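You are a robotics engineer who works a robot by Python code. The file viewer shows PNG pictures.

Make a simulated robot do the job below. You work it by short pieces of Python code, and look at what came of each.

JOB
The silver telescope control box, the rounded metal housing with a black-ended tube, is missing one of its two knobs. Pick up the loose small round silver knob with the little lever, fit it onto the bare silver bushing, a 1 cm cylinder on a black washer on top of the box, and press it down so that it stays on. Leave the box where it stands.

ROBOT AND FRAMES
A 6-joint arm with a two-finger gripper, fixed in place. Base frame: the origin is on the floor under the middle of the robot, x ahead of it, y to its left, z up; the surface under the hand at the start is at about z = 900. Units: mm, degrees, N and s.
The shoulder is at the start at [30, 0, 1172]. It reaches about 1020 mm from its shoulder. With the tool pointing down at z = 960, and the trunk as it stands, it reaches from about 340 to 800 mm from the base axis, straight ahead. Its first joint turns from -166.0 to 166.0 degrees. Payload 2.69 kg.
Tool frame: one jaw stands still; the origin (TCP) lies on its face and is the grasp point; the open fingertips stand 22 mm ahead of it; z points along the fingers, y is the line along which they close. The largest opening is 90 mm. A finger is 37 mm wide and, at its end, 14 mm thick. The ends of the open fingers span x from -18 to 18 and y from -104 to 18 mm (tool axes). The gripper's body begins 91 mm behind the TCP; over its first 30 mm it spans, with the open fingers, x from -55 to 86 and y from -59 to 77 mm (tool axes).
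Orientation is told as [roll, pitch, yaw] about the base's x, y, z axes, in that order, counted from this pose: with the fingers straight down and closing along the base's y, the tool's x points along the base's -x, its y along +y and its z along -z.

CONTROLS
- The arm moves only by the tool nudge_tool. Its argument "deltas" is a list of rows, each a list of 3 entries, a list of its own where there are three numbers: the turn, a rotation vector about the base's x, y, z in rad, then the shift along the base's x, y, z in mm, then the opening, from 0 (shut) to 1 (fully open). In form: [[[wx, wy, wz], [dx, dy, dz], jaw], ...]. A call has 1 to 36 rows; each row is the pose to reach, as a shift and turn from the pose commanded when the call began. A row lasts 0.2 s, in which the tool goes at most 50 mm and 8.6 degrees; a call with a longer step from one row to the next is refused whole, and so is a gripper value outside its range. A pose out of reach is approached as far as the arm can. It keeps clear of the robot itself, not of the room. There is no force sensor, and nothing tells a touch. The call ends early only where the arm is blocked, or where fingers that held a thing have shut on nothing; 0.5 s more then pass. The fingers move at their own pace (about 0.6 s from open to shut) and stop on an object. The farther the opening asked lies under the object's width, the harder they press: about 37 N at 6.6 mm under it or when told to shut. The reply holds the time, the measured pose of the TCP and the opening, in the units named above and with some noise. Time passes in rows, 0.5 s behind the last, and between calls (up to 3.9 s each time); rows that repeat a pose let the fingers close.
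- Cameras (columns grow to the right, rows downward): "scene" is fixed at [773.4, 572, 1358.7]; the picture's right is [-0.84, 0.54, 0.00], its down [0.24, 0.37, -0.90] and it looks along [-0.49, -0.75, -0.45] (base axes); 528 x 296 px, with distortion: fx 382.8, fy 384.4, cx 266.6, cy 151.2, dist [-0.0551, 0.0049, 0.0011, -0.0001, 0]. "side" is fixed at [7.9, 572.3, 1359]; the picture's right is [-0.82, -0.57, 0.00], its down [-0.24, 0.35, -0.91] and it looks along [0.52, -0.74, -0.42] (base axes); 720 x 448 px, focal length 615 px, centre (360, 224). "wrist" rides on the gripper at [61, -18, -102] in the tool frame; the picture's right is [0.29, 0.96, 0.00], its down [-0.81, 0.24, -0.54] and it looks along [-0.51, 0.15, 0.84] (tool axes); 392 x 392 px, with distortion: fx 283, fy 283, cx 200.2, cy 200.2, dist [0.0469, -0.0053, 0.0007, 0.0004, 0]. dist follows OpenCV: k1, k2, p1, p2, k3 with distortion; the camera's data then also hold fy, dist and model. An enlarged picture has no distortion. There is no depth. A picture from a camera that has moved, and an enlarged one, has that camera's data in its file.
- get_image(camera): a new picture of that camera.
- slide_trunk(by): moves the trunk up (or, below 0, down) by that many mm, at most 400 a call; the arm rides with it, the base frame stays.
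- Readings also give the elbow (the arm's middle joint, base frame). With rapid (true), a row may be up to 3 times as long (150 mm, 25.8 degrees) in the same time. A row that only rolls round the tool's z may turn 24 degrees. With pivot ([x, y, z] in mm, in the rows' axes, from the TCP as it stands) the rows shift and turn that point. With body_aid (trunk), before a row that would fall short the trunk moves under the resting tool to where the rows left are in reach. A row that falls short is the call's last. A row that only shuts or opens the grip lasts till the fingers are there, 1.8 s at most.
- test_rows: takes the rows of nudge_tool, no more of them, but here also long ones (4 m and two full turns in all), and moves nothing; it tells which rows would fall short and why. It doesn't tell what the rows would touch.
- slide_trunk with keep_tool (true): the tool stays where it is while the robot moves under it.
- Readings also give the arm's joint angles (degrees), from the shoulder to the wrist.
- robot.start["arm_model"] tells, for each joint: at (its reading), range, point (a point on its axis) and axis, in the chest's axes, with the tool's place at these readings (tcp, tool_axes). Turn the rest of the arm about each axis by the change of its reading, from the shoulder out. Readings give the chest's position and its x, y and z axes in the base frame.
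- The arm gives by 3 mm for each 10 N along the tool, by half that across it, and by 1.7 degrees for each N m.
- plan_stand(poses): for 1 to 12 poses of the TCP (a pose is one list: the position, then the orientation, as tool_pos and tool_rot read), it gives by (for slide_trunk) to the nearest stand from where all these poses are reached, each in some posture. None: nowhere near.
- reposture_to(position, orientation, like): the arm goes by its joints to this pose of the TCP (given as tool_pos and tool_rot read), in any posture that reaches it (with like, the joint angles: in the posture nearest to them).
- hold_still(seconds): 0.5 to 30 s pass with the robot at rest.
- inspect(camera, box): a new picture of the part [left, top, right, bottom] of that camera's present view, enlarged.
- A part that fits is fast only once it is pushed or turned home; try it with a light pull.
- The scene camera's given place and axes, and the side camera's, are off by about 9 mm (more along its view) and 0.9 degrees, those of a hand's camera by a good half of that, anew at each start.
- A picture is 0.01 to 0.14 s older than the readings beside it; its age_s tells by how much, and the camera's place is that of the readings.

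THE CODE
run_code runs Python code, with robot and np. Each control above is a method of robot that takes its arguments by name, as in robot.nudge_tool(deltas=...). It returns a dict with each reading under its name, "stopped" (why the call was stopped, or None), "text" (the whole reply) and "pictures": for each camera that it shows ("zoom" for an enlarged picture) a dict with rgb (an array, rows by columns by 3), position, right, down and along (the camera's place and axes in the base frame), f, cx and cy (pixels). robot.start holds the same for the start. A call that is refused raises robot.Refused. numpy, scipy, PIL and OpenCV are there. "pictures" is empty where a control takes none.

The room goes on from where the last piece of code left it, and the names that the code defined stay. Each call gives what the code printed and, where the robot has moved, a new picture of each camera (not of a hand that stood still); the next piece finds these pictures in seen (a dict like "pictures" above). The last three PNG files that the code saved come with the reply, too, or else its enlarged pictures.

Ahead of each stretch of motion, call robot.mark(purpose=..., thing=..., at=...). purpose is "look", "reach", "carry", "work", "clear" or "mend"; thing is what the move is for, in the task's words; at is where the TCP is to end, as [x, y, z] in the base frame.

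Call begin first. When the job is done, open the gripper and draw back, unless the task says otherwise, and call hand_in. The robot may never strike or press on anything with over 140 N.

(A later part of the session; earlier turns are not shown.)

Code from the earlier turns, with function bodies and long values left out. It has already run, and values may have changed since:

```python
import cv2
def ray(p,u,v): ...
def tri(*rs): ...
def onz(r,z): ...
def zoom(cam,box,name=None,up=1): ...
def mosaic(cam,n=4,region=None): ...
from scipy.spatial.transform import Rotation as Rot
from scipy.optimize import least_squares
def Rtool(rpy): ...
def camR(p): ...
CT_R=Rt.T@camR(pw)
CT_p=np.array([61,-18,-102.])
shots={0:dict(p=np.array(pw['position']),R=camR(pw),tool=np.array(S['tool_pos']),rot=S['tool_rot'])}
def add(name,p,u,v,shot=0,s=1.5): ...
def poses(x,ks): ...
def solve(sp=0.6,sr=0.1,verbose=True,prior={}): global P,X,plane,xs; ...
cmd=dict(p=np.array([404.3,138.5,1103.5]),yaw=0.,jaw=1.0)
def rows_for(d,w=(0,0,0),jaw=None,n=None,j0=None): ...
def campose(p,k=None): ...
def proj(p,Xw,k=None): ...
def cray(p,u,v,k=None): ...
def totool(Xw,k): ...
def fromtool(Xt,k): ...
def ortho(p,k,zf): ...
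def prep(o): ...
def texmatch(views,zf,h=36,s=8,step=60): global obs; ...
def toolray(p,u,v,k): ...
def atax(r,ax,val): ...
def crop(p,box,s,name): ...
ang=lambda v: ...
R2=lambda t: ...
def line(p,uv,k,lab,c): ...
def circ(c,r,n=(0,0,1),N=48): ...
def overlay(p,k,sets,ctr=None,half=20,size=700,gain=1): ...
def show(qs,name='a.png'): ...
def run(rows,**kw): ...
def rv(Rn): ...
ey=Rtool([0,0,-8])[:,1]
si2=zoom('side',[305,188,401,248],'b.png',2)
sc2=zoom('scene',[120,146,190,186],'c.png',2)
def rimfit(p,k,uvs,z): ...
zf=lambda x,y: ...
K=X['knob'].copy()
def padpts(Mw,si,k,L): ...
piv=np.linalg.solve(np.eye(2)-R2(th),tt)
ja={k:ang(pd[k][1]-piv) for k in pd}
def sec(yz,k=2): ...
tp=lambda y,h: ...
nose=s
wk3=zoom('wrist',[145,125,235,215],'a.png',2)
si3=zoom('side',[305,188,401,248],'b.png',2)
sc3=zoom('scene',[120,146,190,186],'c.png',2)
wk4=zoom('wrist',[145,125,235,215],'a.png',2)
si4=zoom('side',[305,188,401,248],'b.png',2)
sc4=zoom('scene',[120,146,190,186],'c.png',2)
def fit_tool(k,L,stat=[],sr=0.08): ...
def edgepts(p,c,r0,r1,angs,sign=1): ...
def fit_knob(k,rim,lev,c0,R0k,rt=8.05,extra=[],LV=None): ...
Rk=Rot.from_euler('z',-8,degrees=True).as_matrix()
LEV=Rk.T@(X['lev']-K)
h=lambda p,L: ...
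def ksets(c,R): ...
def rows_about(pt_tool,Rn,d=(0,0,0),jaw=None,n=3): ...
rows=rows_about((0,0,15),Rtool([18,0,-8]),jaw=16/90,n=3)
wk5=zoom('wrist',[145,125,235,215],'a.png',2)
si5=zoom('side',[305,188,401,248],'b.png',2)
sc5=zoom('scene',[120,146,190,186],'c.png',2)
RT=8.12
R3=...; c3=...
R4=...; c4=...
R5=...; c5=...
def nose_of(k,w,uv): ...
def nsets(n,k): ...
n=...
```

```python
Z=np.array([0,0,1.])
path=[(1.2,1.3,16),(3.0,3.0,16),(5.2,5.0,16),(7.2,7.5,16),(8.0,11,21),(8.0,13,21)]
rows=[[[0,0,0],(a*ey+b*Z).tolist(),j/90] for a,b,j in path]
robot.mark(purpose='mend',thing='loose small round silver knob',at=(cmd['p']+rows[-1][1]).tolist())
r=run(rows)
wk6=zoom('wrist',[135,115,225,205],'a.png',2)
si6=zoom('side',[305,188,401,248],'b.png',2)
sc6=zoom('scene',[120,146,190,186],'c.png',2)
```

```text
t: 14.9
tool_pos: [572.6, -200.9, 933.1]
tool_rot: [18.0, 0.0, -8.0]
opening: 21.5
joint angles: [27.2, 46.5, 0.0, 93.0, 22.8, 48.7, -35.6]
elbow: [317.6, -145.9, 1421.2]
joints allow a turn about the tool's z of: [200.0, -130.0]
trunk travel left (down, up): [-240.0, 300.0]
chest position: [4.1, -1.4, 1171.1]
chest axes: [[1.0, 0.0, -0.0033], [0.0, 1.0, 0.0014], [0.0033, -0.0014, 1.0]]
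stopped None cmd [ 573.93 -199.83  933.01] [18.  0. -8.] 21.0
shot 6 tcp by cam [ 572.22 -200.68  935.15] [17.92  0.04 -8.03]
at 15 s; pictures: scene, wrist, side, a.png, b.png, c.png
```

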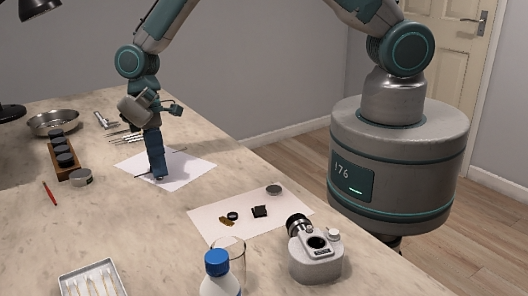

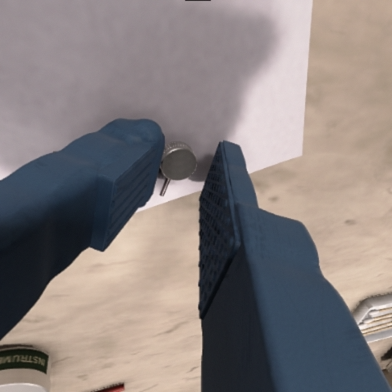

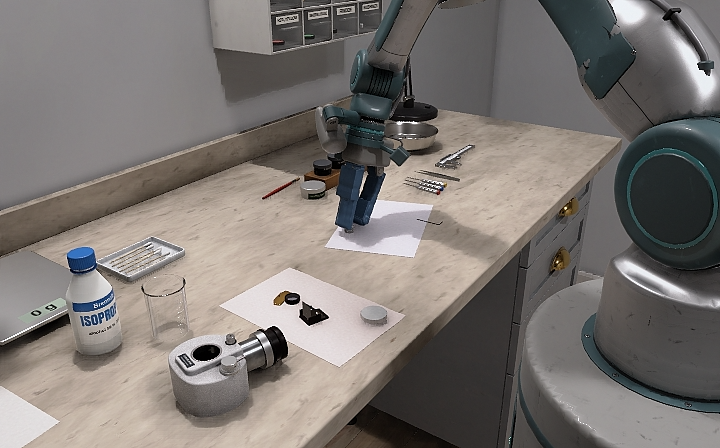

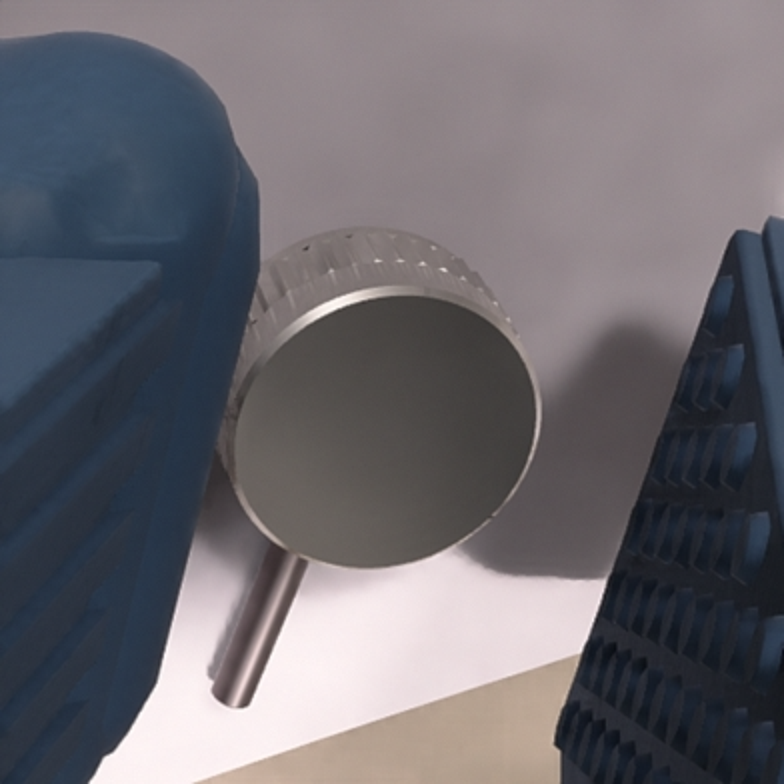

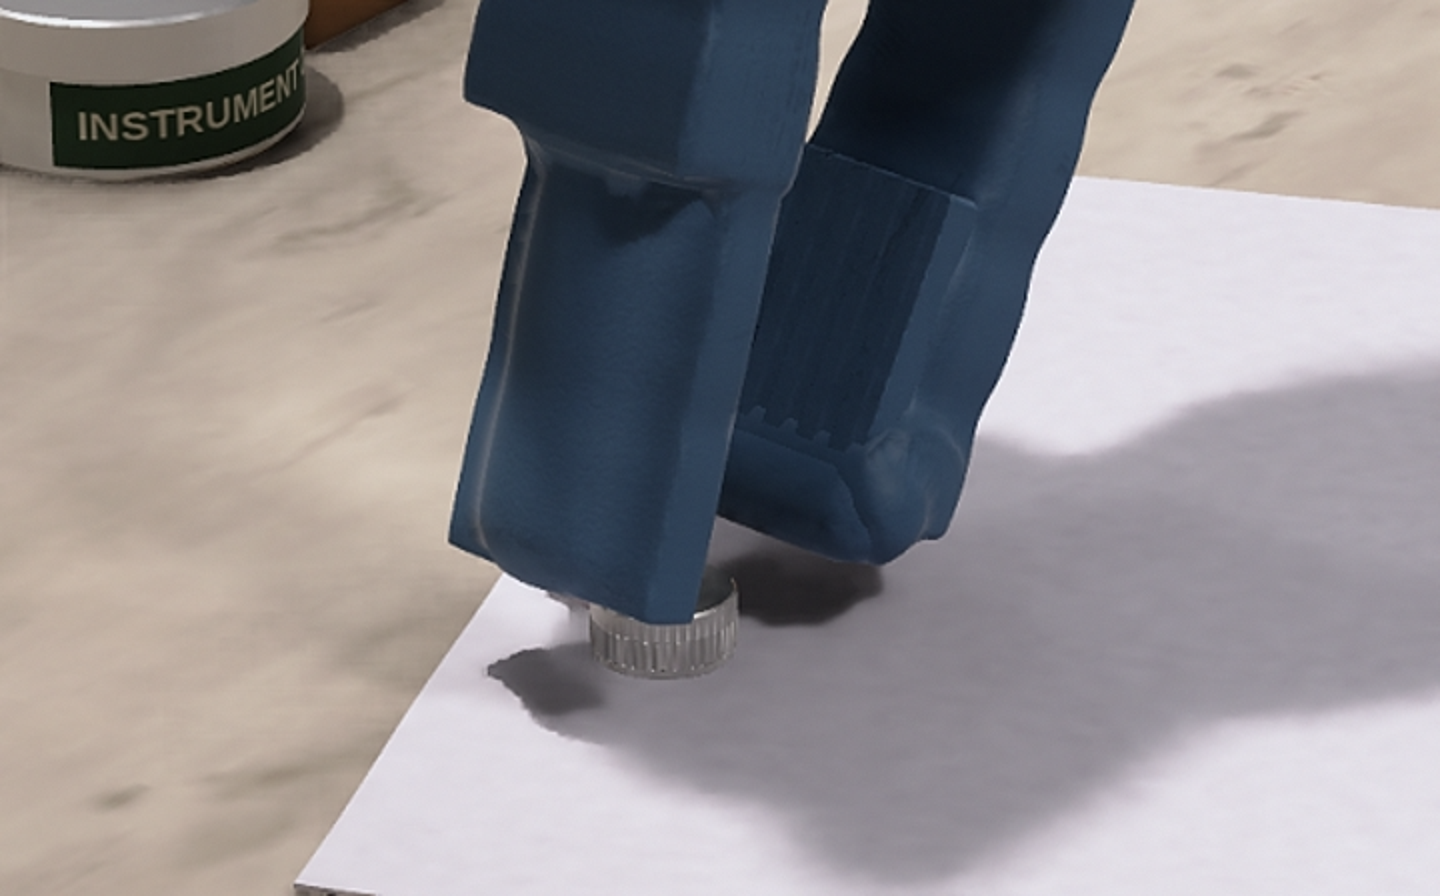

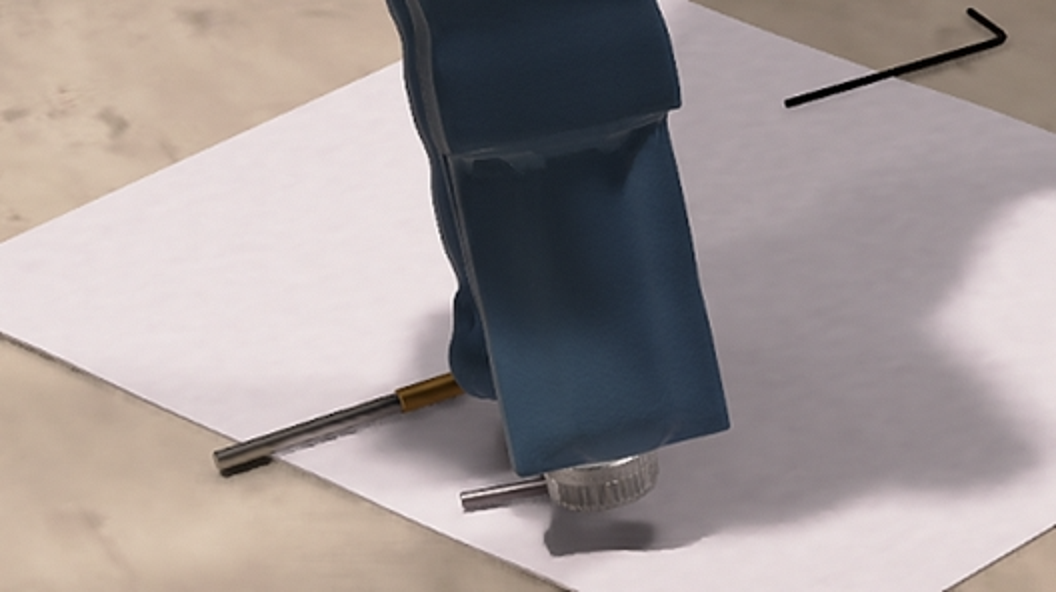

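```python
L6=[('F1',si6,692/2,623/2),('F2',si6,644/2,622/2),('F3',si6,447/2,542/2),('F2',sc6,731/2,430/2),('F3',sc6,517/2,477/2)]
fit_tool(6,L6)
rim6=h(wk6,[(405,295),(340,305),(280,342),(236,450),(258,516),(305,555),(365,566),(440,548),(505,492),(536,415),(520,350),(470,308)])
c6,R6=fit_knob(6,rim6,h(wk6,[(231,702)])+h(sc6,[(463,502)]),K+6*ey,Rk,rt=RT)
n6=nose_of(6,wk6,(163,264));print(n6,sec(n6,6),sec((.1,22),6),(c6-K)@ey)
# knob shift from the fixed cameras by template matching
def shift(pa,pb,box):
    a=cv2.resize(pa['rgb'].mean(2).astype(np.float32),None,fx=4,fy=4,interpolation=cv2.INTER_CUBIC);b=cv2.resize(pb['rgb'].mean(2).astype(np.float32),None,fx=4,fy=4,interpolation=cv2.INTER_CUBIC)
    l,t,r,bt=[2*v for v in box];c=cv2.matchTemplate(b,a[t:bt,l:r],cv2.TM_CCOEFF_NORMED);v,u=np.unravel_index(c.argmax(),c.shape);return np.array([u-l,v-t])/4,c.max()
a,q1=shift(si2,si6,(632,598,788,664));b,q2=shift(sc2,sc6,(536,445,654,494));print(a,b,q1,q2)
print(tri(cray(si6,*(proj(si2,K)+a)),cray(sc6,*(proj(sc2,K)+b))))
show([overlay(p,6,ksets(c6,R6),half=15,size=600,gain=1.2) for p in(wk6,si6,sc6)],'a.png')
for k in range(1,7):print(k,P['tool',k][0]-shots[k]['cmd'],shots[k]['tool']-shots[k]['cmd'])
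```

```text
tool 6 [ 572.36 -200.42  935.05] [ 0.14  0.27 -0.1  -0.   -0.   -0.01] rms 0.638185899381316
knob [ 572.76 -205.78  908.87] rpy [ -0.77  -0.34 -13.83] sd [0.13 0.08 0.23 0.4  0.32 0.37] rms 1.330619185513465 in tool [ -1.16 -13.05  23.3 ]
[-28.39   9.78] [-11.7   16.05] [19.17 13.19] 7.053026499404
[-261.25  -60.75] [159.5 -17.5] 0.49443072 0.70572966
(array([557.5 , -98.53, 966.79]), array([3.16, 3.16]))
1 [-0.36 -1.73  0.93] [-0.7 -1.6  0.1]
2 [-1.04 -1.11  1.95] [-0.23 -0.02  1.54]
3 [-0.51 -1.35  2.57] [ 1.33 -1.63  1.54]
4 [-0.36 -1.43  5.2 ] [-0.28 -1.84  5.24]
5 [-0.61 -1.42  3.22] [ 0.09 -1.54  2.19]
6 [-1.57 -0.58  2.04] [-1.33 -1.07  0.09]
at 15 s; pictures: a.png
```

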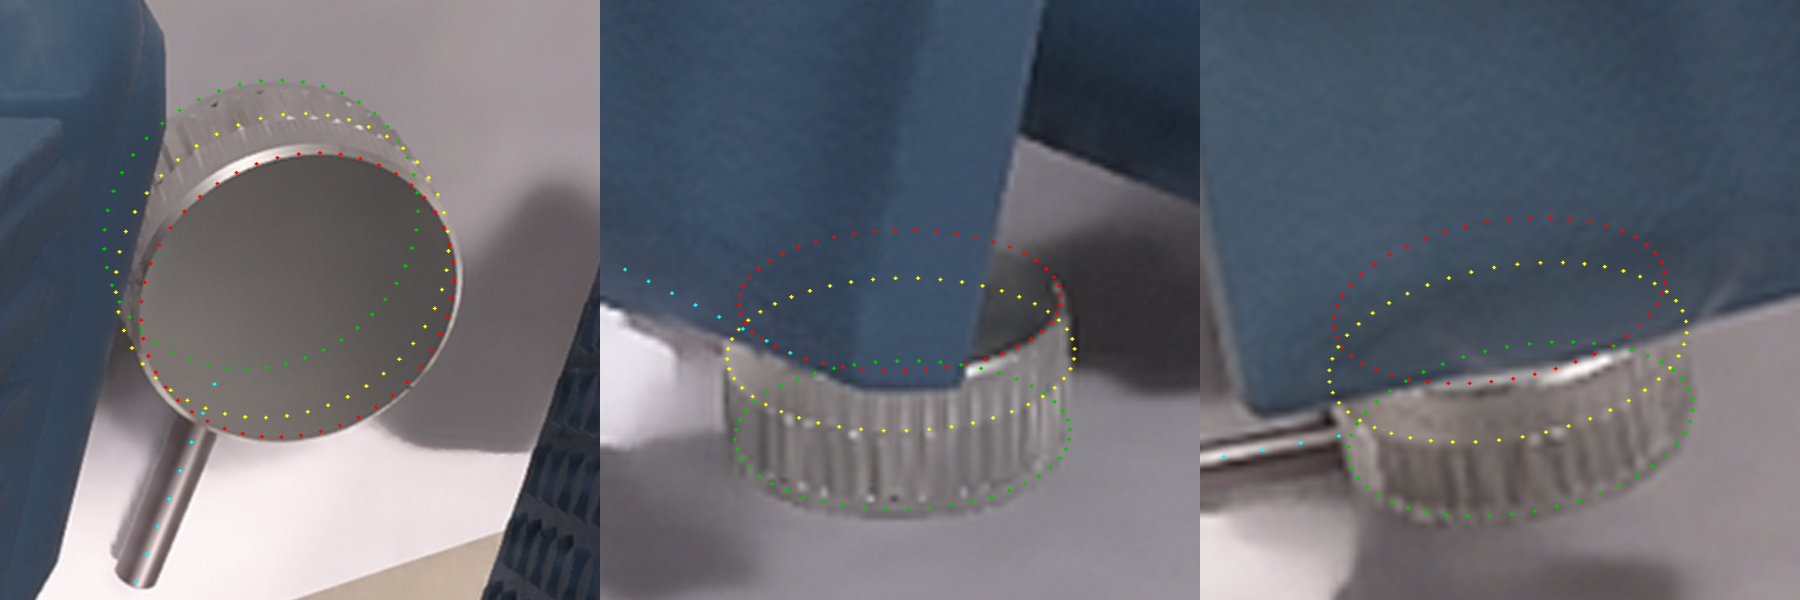

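```python
RT=8.15
c6,R6=fit_knob(6,rim6,h(wk6,[(231,702)])+h(sc6,[(463,502)]),K+6*ey,Rk,rt=RT)
K0=K.copy();K=np.r_[c6[:2],K0[2]]
Rg=Rtool([13.3,0,-8])
G=K+ey*(-8.6-0.85-7)+Z*(-0.1)-Rg@[0,-25.25,9.02]
off=np.array([-1.2,-0.85,2.0]);tgt=G-off;d=tgt-cmd['p'];w=rv(Rg);print(G,d)
rows=[[(w*a).tolist(),np.r_[d[:2]*a,d[2]*b].tolist(),17.95/90] for a,b in((.5,.1),(.9,.3),(1,.6),(1,.87),(1,1))]
robot.mark(purpose='mend',thing='loose small round silver knob',at=tgt.tolist())
r=run(rows)
def look(wb=[145,125,235,215],sb=[305,188,401,248],cb=[120,146,190,186]):
    return zoom('wrist',wb,'a.png',2),zoom('side',sb,'b.png',2),zoom('scene',cb,'c.png',2)
wk7,si7,sc7=look()
```

```text
knob [ 572.87 -205.71  908.67] rpy [ -1.01  -0.33 -13.83] sd [0.13 0.08 0.23 0.4  0.32 0.37] rms 1.276089529647958 in tool [ -1.26 -13.03  23.5 ]
[ 573.71 -199.72  922.95] [  0.99   0.96 -12.06]
t: 16.2
tool_pos: [573.5, -199.5, 922.4]
tool_rot: [13.4, 0.1, -7.9]
opening: 18.1
joint angles: [25.4, 46.6, 0.0, 94.2, 18.4, 44.6, -31.2]
elbow: [320.5, -135.5, 1422.0]
joints allow a turn about the tool's z of: [200.0, -140.0]
trunk travel left (down, up): [-240.0, 300.0]
chest position: [4.1, -1.3, 1171.1]
chest axes: [[1.0, 0.0, -0.0033], [0.0, 1.0, 0.0013], [0.0033, -0.0013, 1.0]]
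stopped None cmd [ 574.91 -198.87  920.95] [13.3  0.  -8. ] 17.95
shot 7 tcp by cam [ 572.86 -199.34  922.23] [13.32 -0.04 -7.96]
at 16 s; pictures: scene, wrist, side, a.png, b.png, c.png
```

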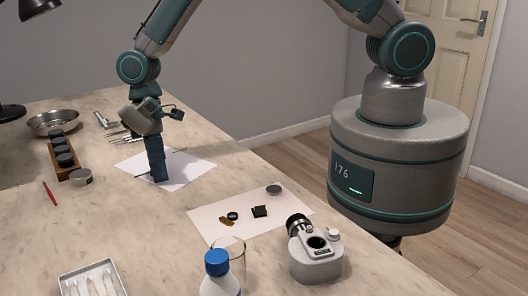

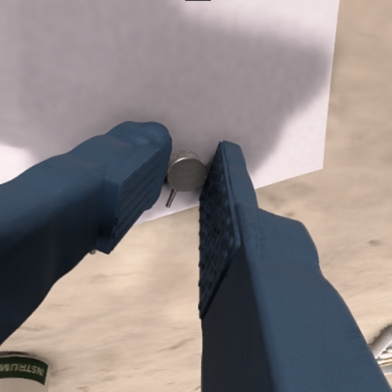

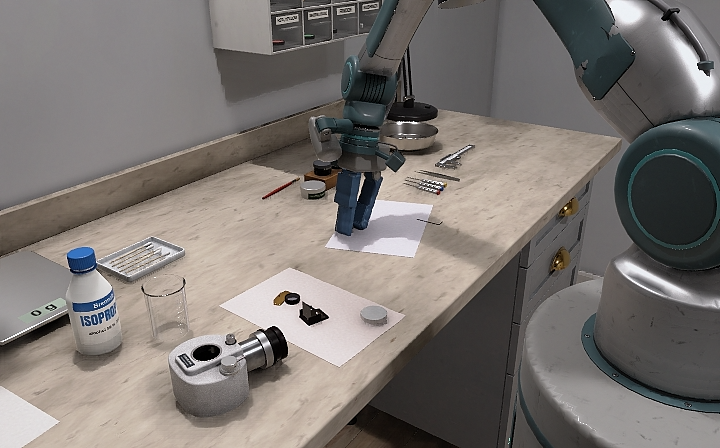

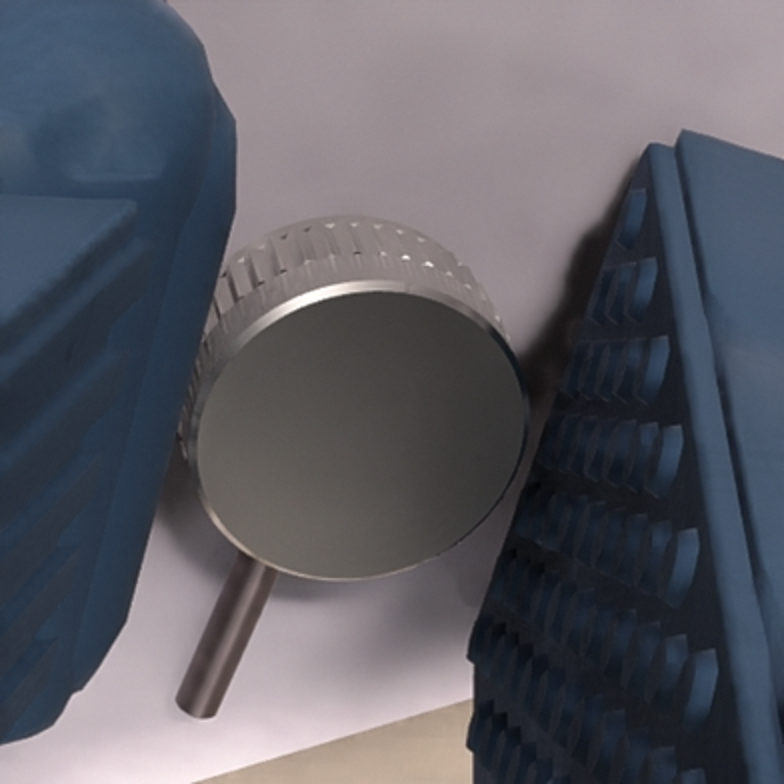

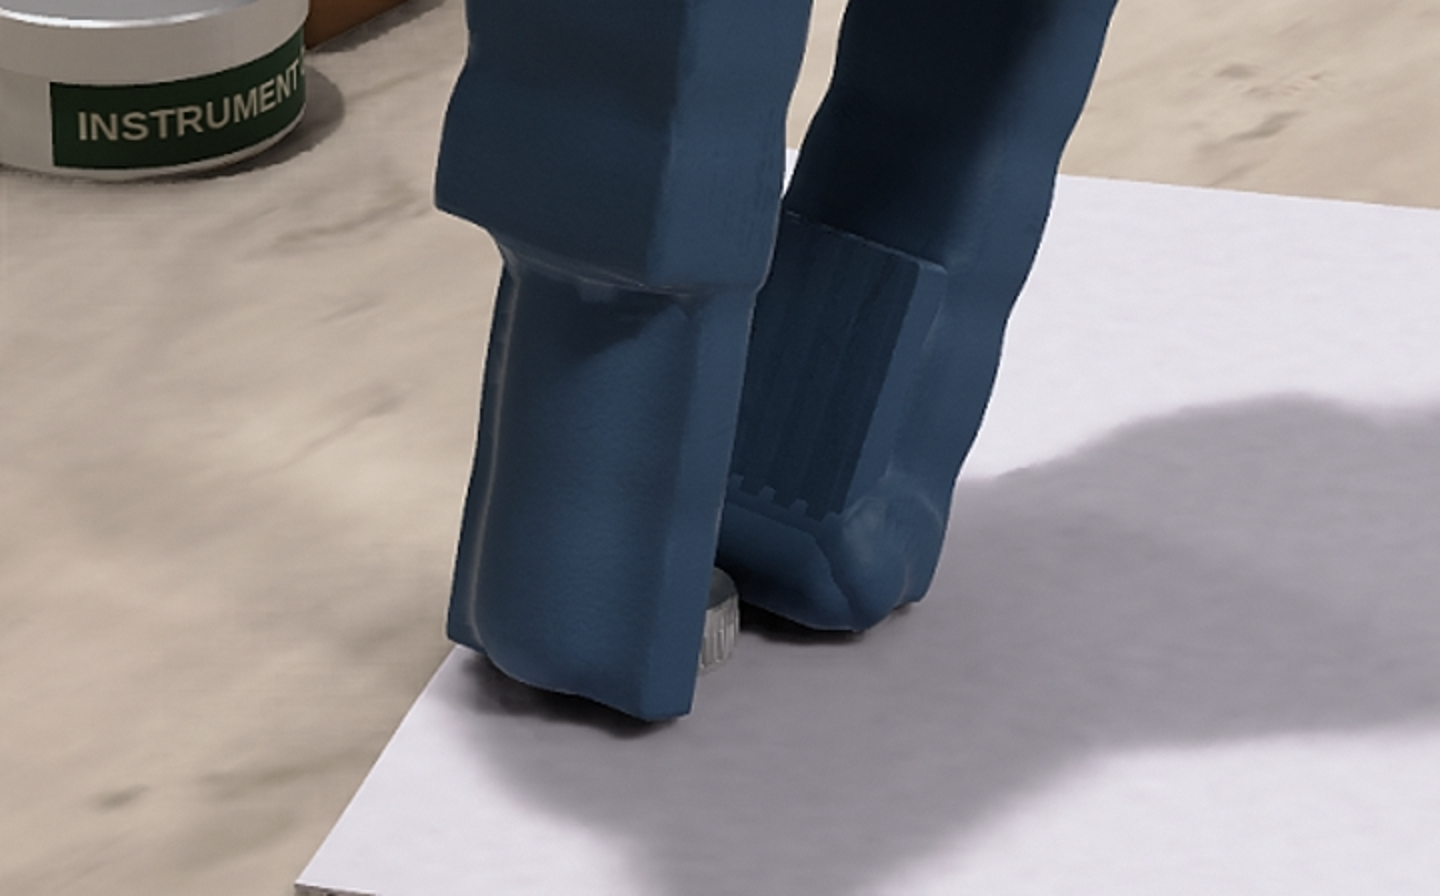

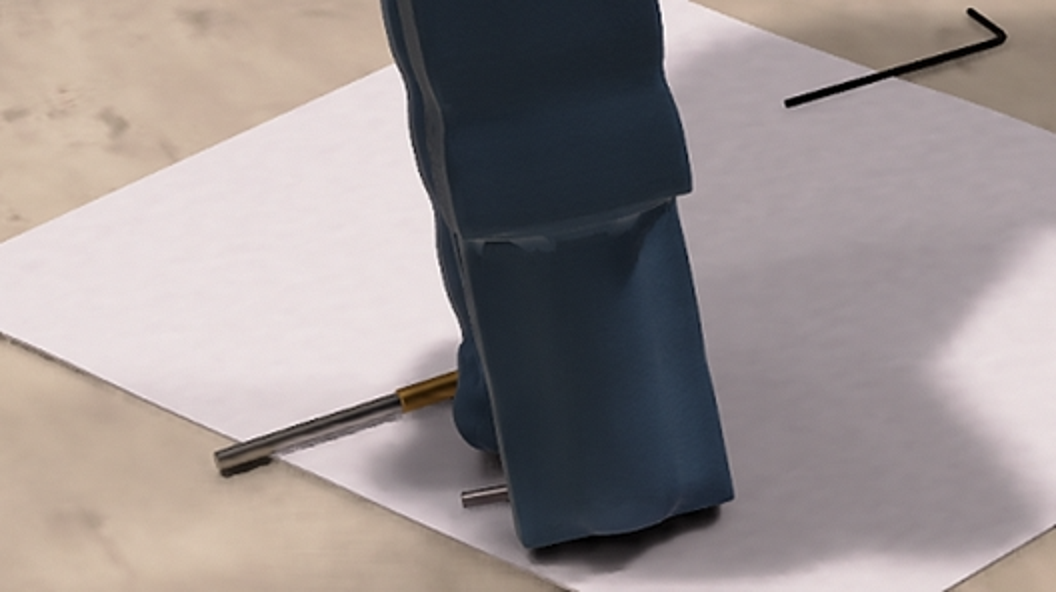

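```python
from scipy.ndimage import map_coordinates
def auto_rim(p,k,c,R,w=2.5,N=72,thr=1.2):
    g=cv2.GaussianBlur(p['rgb'].astype(np.float32).mean(2),(0,0),.5);C=proj(p,c,k);out=[]
    for uv in proj(p,circ(c,RT,R[:,2],N),k):
        n=(uv-C)/np.linalg.norm(uv-C);t=np.arange(-w-3,w,.1);v=map_coordinates(g,[uv[1]-.5+t*n[1],uv[0]-.5+t*n[0]],order=3);dv=np.abs(np.gradient(v,.1))
        pk=[i for i in range(30,len(t)-1) if dv[i]>dv[i-1] and dv[i]>=dv[i+1] and dv[i]>max(5,.4*dv.max())]
        if pk: out.append((p,uv+n*t[pk[0]]))
    return out
fit_tool(7,[('F1',si7,690/2,714/2),('F2',si7,645/2,721/2),('F3',si7,446/2,638/2),('F2',sc7,734/2,499/2),('F3',sc7,525/2,549/2)])
rim7=h(wk7,[(385,292),(320,300),(255,341),(198,450),(225,525),(280,567),(345,577),(430,553),(495,495),(524,420),(505,346),(455,306)])
lv7=h(wk7,[(195,710)])+h(sc7,[(463,499)])
c7,R7=fit_knob(7,rim7,lv7,K,R6,rt=RT)
n7=nose_of(7,wk7,(137,203));print(n7,sec(n7,7),sec((-.25,22),7),(c7-K)@ey)
def report(k,c,R,n):
    print('nose in knob',(fromtool([0,*n],k)-c)@R,'axis in tool',R[:,2]@P['tool',k][1])
    a=R[:,2];y=P['tool',k][1][:,1];y=y-a*(y@a);y/=np.linalg.norm(y);print('A',totool(c+8.5*y,k),'B',totool(c-8.5*y,k),'tilt in tool',np.degrees(np.arcsin(a@P['tool',k][1][:,:2])))
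report(7,c7,R7,n7);print(P['tool',7][0]-cmd['p'])
c,R=fit_knob(7,auto_rim(wk7,7,c7,R7),lv7,c7,R7,rt=RT);report(7,c,R,n7)
c,R=fit_knob(3,auto_rim(wk3,3,c3,R3),h(wk3,[(234,711)])+h(sc3,[(459,485)]),c3,R3,rt=RT);report(3,c,R,nose_of(3,wk3,(140,205)))
```

```text
tool 7 [ 573.34 -199.44  923.49] [ 0.48 -0.1   1.26 -0.    0.   -0.  ] rms 0.5653439959515224
knob [ 572.41 -205.65  909.03] rpy [ -3.54  -0.05 -13.56] sd [0.13 0.06 0.23 0.37 0.3  0.35] rms 0.9261401847266033 in tool [ 0.07 -9.44 12.62]
[-25.43   9.07] [-16.38   7.85] [11.1   1.07] -0.004476107419277818
nose in knob [  1.67 -16.24  -1.23] axis in tool [-0.01  0.29 -0.96]
A [ 0.09 -1.31 15.09] B [  0.06 -17.58  10.16] tilt in tool [-0.34 16.85]
[-1.57 -0.57  2.55]
knob [ 572.56 -205.67  908.9 ] rpy [ -0.52   0.2  -14.3 ] sd [0.08 0.03 0.13 0.18 0.18 0.31] rms 0.23490031164119302 in tool [-0.08 -9.47 12.75]
nose in knob [  1.73 -16.29  -0.23] axis in tool [-0.01  0.24 -0.97]
A [-0.07 -1.21 14.78] B [ -0.09 -17.72  10.72] tilt in tool [-0.29 13.82]
knob [ 571.48 -213.53  908.65] rpy [-0.29  0.28 -7.62] sd [0.07 0.04 0.12 0.18 0.17 0.31] rms 0.331906177686944 in tool [ 0.2  -9.55 13.06]
nose in knob [  0.1  -16.2   -0.52] axis in tool [-0.    0.28 -0.96]
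A [ 0.21 -1.39 15.44] B [  0.19 -17.71  10.68] tilt in tool [-0.24 16.25]
at 16 s; pictures: none, as the robot has not moved
```

```python
w=rv(Rtool([16.9,0,-8]));a=cmd['R']@[0,0,18.]
rows=[[(w*s).tolist(),(a-Rot.from_rotvec(w*s).apply(a)-Z*1.2*s-ey*0.3).tolist(),14.9/90] for s in(.12,.27,.55,.83,1)]
robot.mark(purpose='reach',thing='loose small round silver knob',at=(cmd['p']+rows[-1][1]).tolist())
r=run(rows)
wk8,si8,sc8=look()
```

```text
t: 17.6
tool_pos: [573.9, -201.4, 923.0]
tool_rot: [17.1, 0.1, -7.9]
opening: 14.6
joint angles: [26.8, 47.7, 0.0, 92.6, 22.0, 47.5, -35.0]
elbow: [318.0, -147.4, 1416.4]
joints allow a turn about the tool's z of: [200.0, -130.0]
trunk travel left (down, up): [-240.0, 300.0]
chest position: [4.3, -1.4, 1171.5]
chest axes: [[1.0, 0.0, -0.0028], [0.0, 1.0, 0.0011], [0.0028, -0.0011, 1.0]]
stopped None cmd [ 574.72 -200.25  919.45] [16.9  0.  -8. ] 14.9
shot 8 tcp by cam [ 573.24 -200.35  922.79] [16.95  0.18 -7.83]
at 18 s; pictures: scene, wrist, side, a.png, b.png, c.png
```

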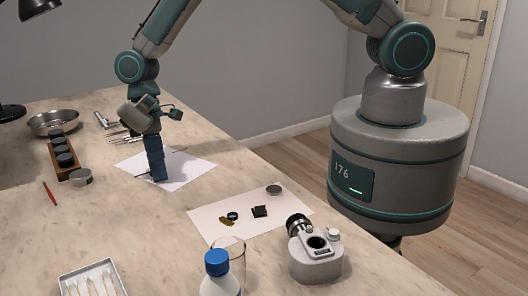

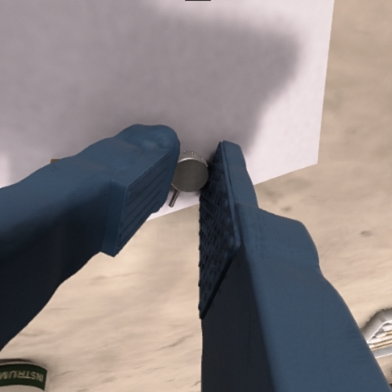

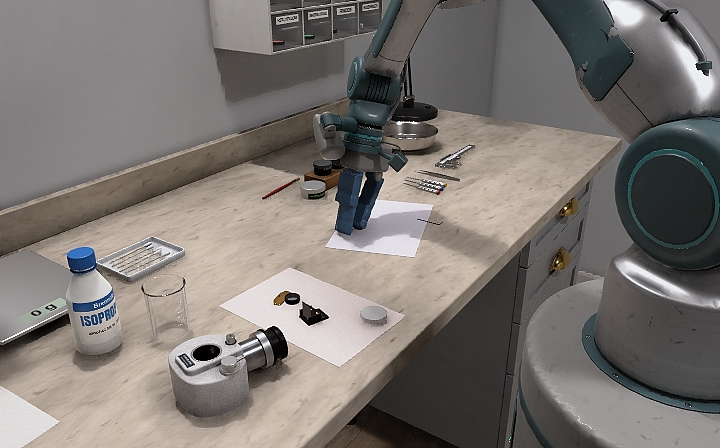

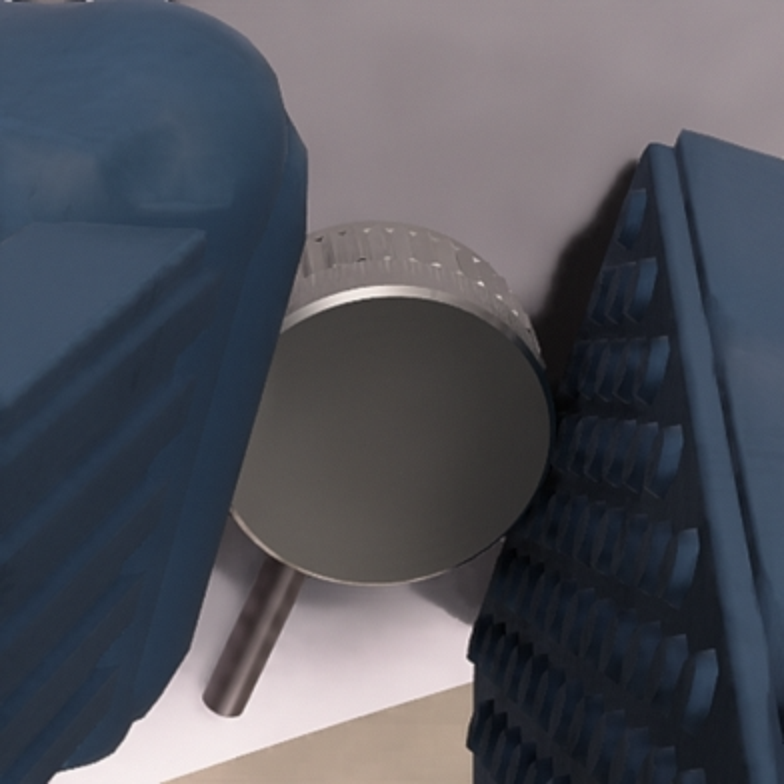

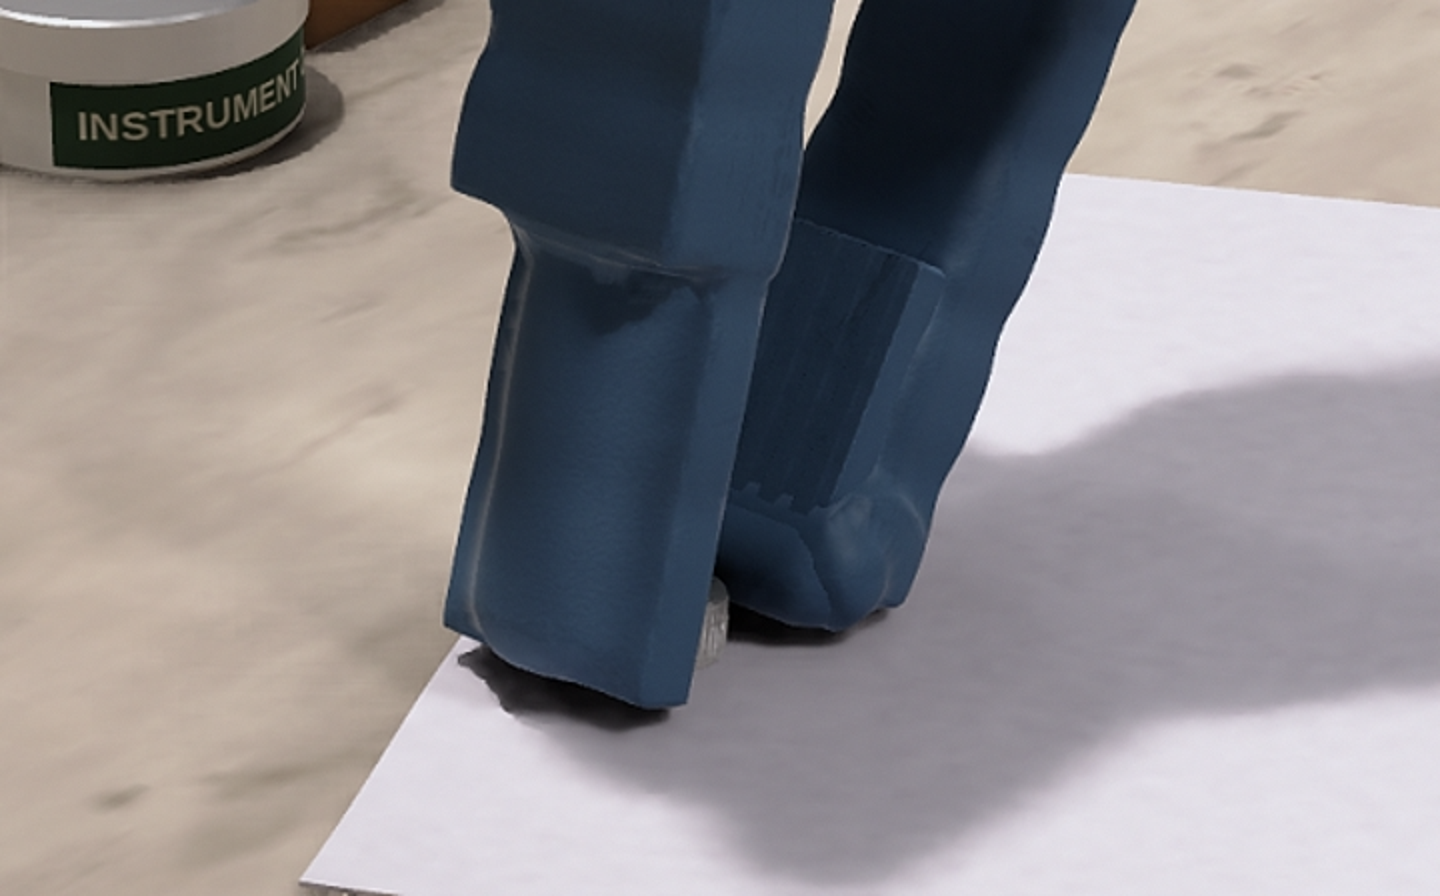

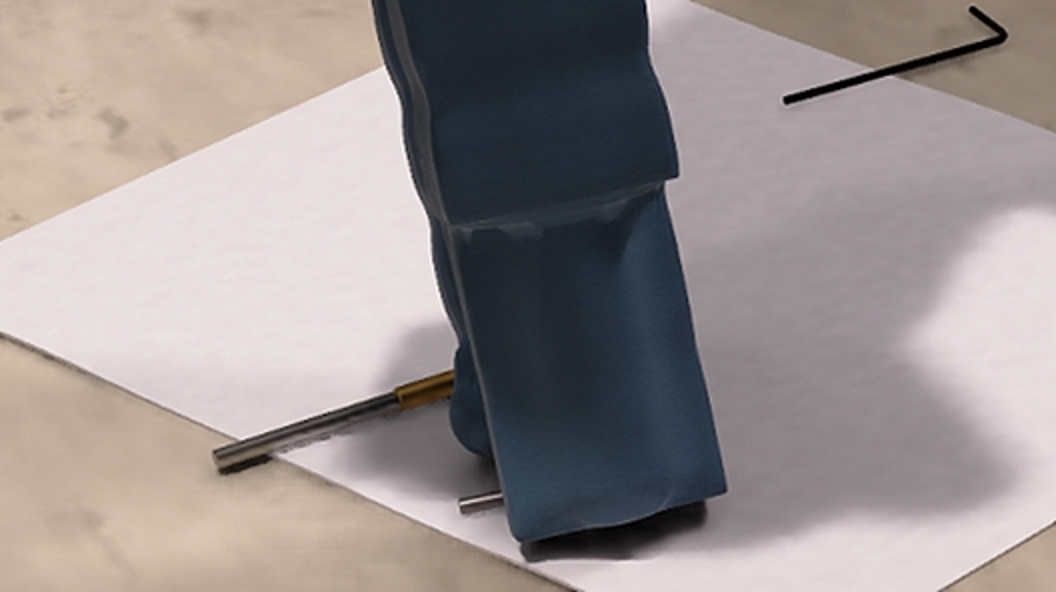

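```python
fit_tool(8,[('F1',si8,686/2,704/2),('F2',si8,641/2,709/2),('F3',si8,443/2,626/2),('F2',sc8,727/2,492/2),('F3',sc8,517/2,542/2)])
def nose_sil(k,w,uv):
    o,d=toolray(w,uv[0]/2,uv[1]/2,k);o=o[1:];d=d[1:]/np.linalg.norm(d[1:]);nn=np.array([d[1],-d[0]])
    from scipy.optimize import brentq
    f=lambda a:R2(a)@(nose[:2]-piv)+piv
    return f(brentq(lambda a:(o-f(a))@nn-7,-.3,.3))
def visible(k,pts,n):
    out=[]
    for p,uv in pts:
        o,d=toolray(p,*uv,k);d=d[1:]/np.linalg.norm(d[1:])
        if (o[1:]-n)@np.array([d[1],-d[0]])>7.45: out.append((p,uv))
    return out
def knob_auto(k,w,rim,lv,c,R,n):
    if rim: c,R=fit_knob(k,rim,lv,c,R,rt=RT)
    c,R=fit_knob(k,visible(k,auto_rim(w,k,c,R),n),lv,c,R,rt=RT);report(k,c,R,n);return c,R
n8=nose_sil(8,wk8,(264,390));print(n8,nose_of(8,wk8,(206,231)),nose_sil(7,wk7,(183,415)),sec(n8,8),sec((-.25,22),8))
c8,R8=knob_auto(8,wk8,h(wk8,[(400,298),(335,308),(285,333),(236,510),(290,560),(370,581),(450,562),(518,507),(550,425),(530,355),(475,312)]),h(wk8,[(222,709)])+h(sc8,[(460,507)]),c7,R6,n8)
print(P['tool',8][0]-cmd['p'])
show([overlay(p,8,ksets(c8,R8)+nsets(n8,8),half=24,size=850,gain=1.5) for p in(wk8,si8)],'a.png')
```

```text
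tool 8 [ 574.06 -201.05  923.82] [ 0.82 -0.71  1.03 -0.   -0.   -0.01] rms 0.744956719181022
[-22.01   8.12] [-22.18   8.17] [-25.28   9.03] [-13.91   8.68] [10.95  1.75]
knob [ 573.42 -205.16  909.1 ] rpy [  4.22   1.82 -13.53] sd [0.14 0.09 0.23 0.41 0.31 0.35] rms 0.9742296017367034 in tool [ 0.03 -8.26 12.87]
knob [ 573.51 -205.21  909.13] rpy [  7.89   2.06 -14.42] sd [0.1  0.07 0.17 0.3  0.23 0.33] rms 0.18529072652041348 in tool [-0.07 -8.29 12.83]
nose in knob [  1.58 -14.19   2.54] axis in tool [-0.02  0.15 -0.99]
A [-0.04  0.11 14.14] B [ -0.09 -16.69  11.52] tilt in tool [-0.95  8.87]
[-0.66 -0.8   4.37]
at 18 s; pictures: a.png
```

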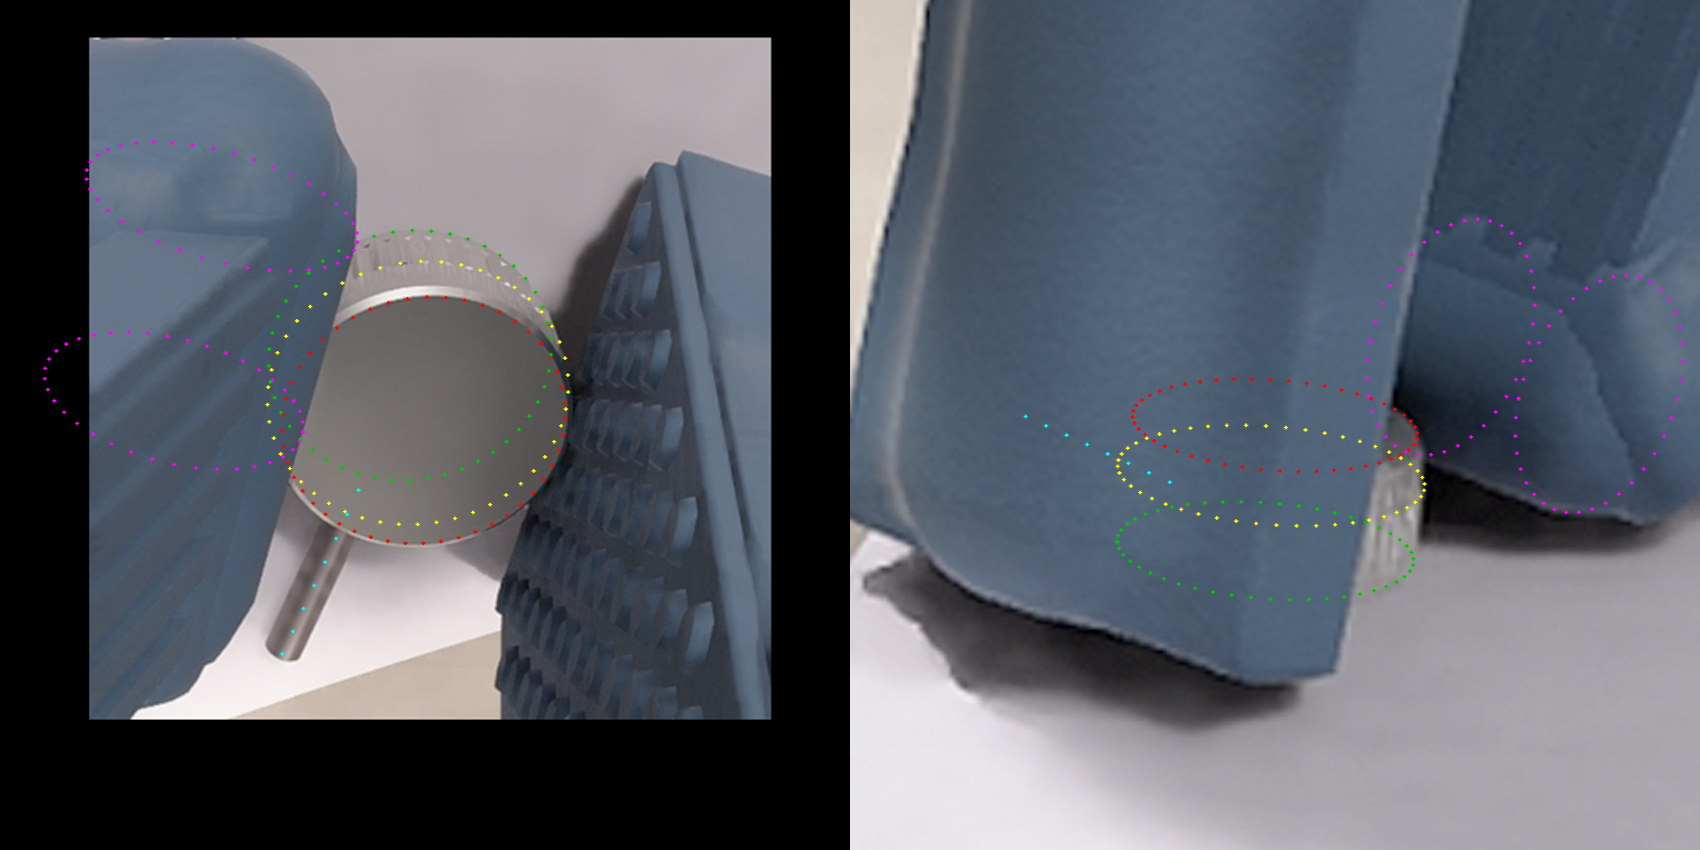

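```python
d=Z*7+ey*0.3
robot.mark(purpose='carry',thing='loose small round silver knob',at=(cmd['p']+d).tolist())
r=run(rows_for(d,n=3))
wk9,si9,sc9=look()
```

```text
t: 18.4
tool_pos: [575.4, -200.9, 927.4]
tool_rot: [17.1, 0.2, -7.9]
opening: 15.1
joint angles: [26.8, 47.1, 0.0, 92.8, 21.9, 47.8, -34.8]
elbow: [318.7, -144.8, 1419.6]
joints allow a turn about the tool's z of: [200.0, -130.0]
trunk travel left (down, up): [-240.0, 300.0]
chest position: [3.2, -0.9, 1170.0]
chest axes: [[1.0, 0.0, -0.0033], [0.0, 1.0, 0.0014], [0.0033, -0.0014, 1.0]]
stopped None cmd [ 574.76 -199.96  926.45] [16.9  0.  -8. ] 14.9
shot 9 tcp by cam [ 574.21 -200.16  927.03] [16.97  0.15 -7.86]
at 18 s; pictures: scene, wrist, side, a.png, b.png, c.png
```

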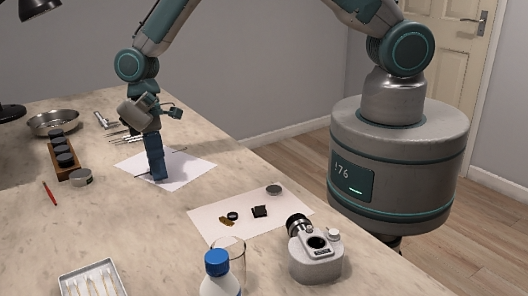

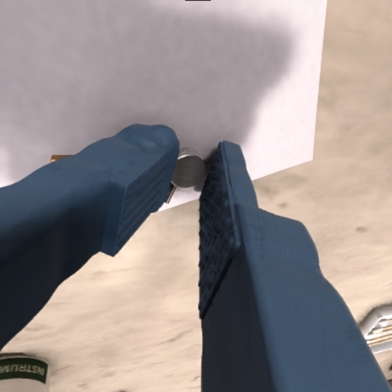

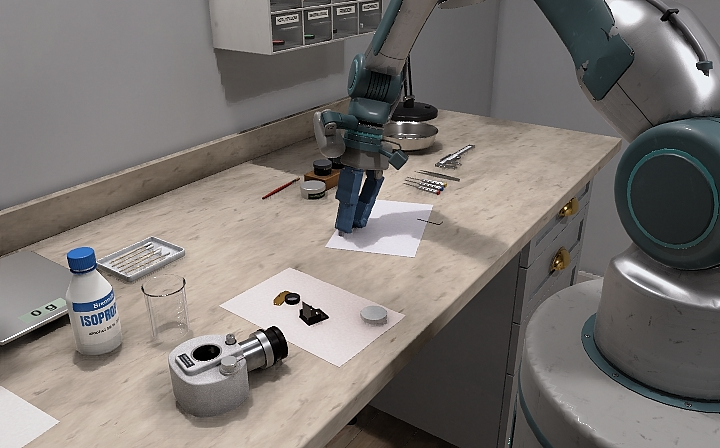

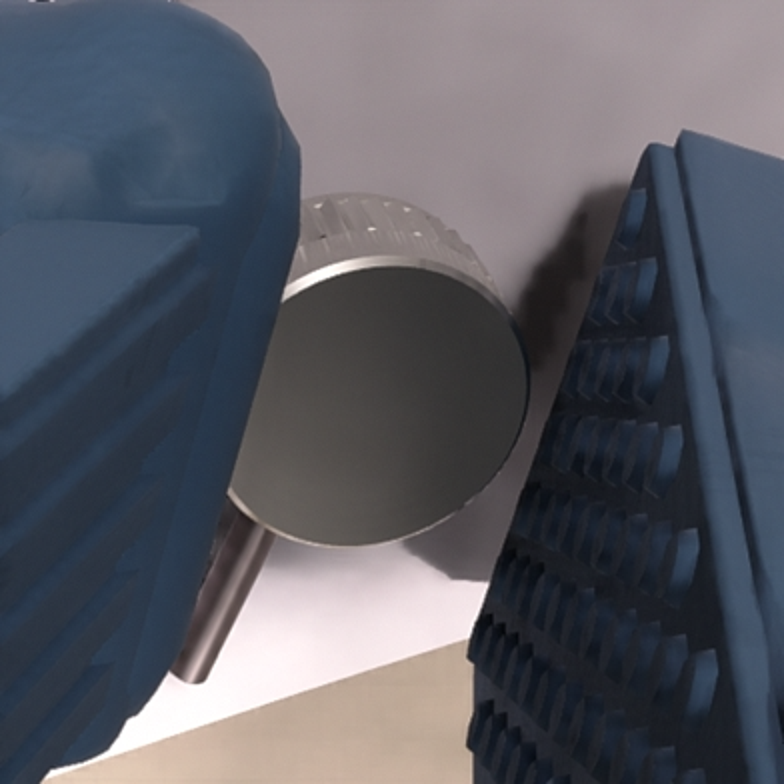

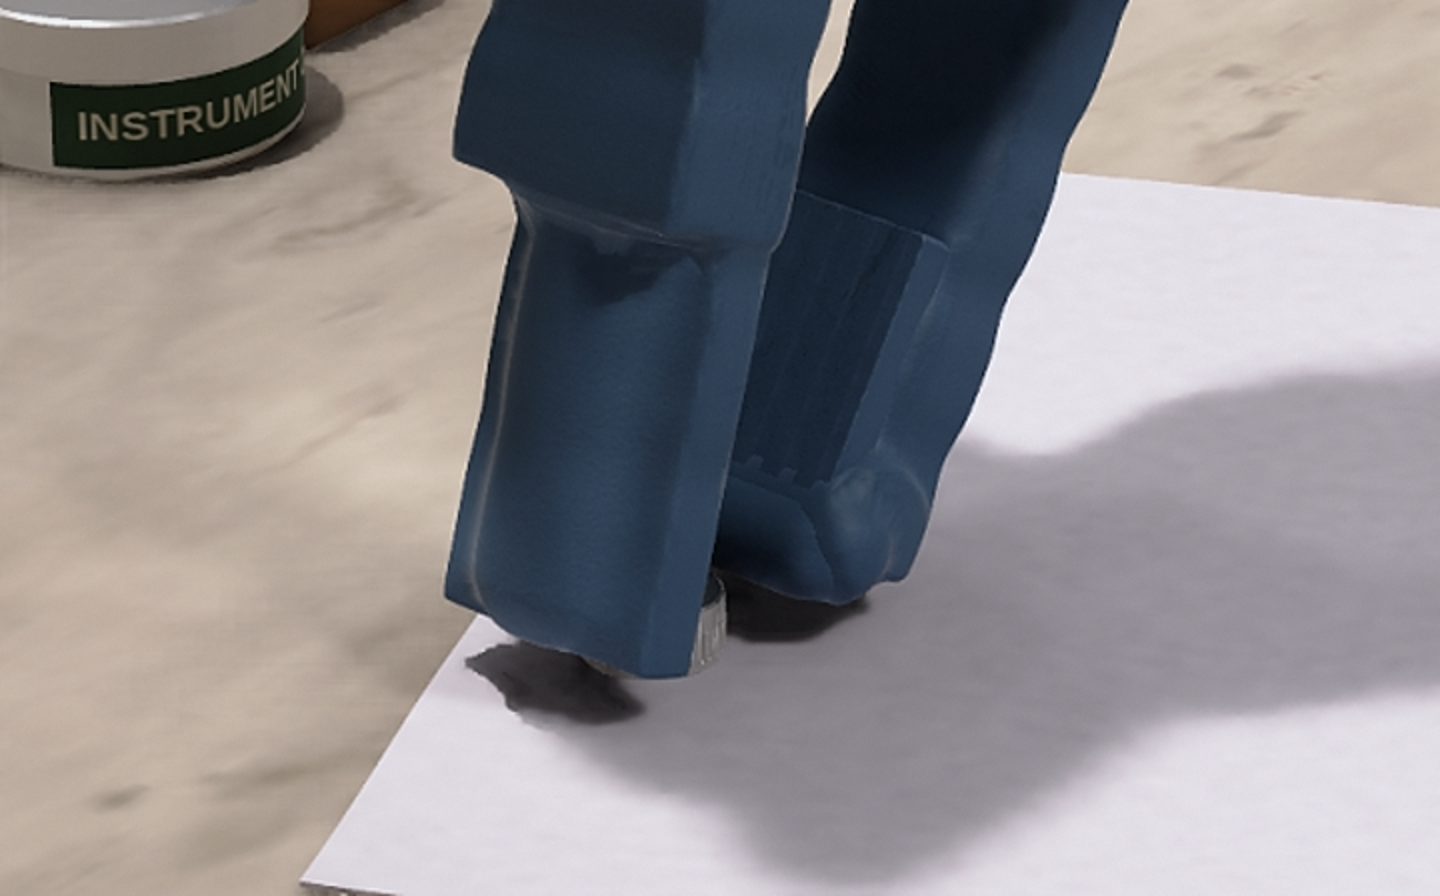

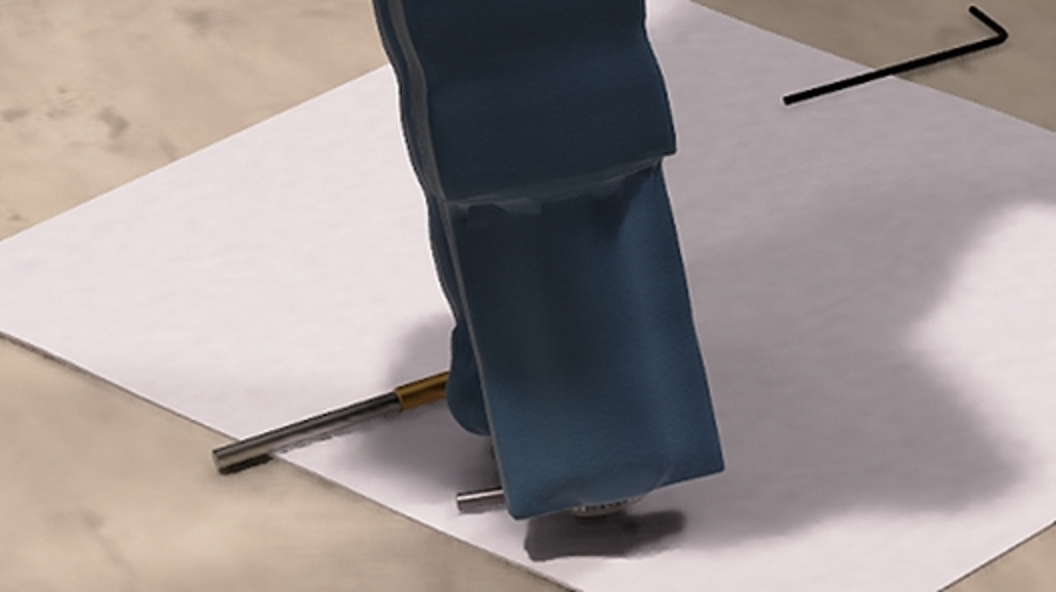

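```python
fit_tool(9,[('F1',si9,688/2,676/2),('F2',si9,642/2,679/2),('F3',si9,443/2,597/2),('F2',sc9,725/2,469/2),('F3',sc9,514/2,519/2)])
n9=nose_sil(9,wk9,(255,390));print(n9,sec(n9,9),sec((-.25,22),9))
c9,R9=knob_auto(9,wk9,h(wk9,[(395,266),(330,278),(285,302),(231,490),(275,529),(345,545),(425,526),(495,468),(526,385),(508,322),(460,280)]),h(wk9,[(186,677)])+h(sc9,[(458,502)]),K,R6,n9)
print(P['tool',9][0]-cmd['p'])
```

```text
tool 9 [ 573.87 -201.07  927.63] [-0.34 -0.9   0.6  -0.   -0.   -0.  ] rms 0.7351541893920177
[-22.4    8.23] [-14.28  12.26] [10.92  5.56]
knob [ 573.69 -204.87  908.95] rpy [ -1.82   0.1  -16.25] sd [0.14 0.09 0.24 0.4  0.32 0.37] rms 0.4429153102528995 in tool [-0.39 -9.08 16.76]
knob [ 573.84 -204.77  908.73] rpy [ -0.28  -0.05 -16.86] sd [0.1  0.07 0.18 0.25 0.22 0.34] rms 0.4856440664581263 in tool [-0.53 -9.03 17.01]
nose in knob [  1.89 -15.27   4.41] axis in tool [ 0.    0.3  -0.95]
A [-0.54 -0.91 19.53] B [ -0.52 -17.14  14.48] tilt in tool [ 0.16 17.26]
[-0.89 -1.11  1.18]
at 18 s; pictures: none, as the robot has not moved
```

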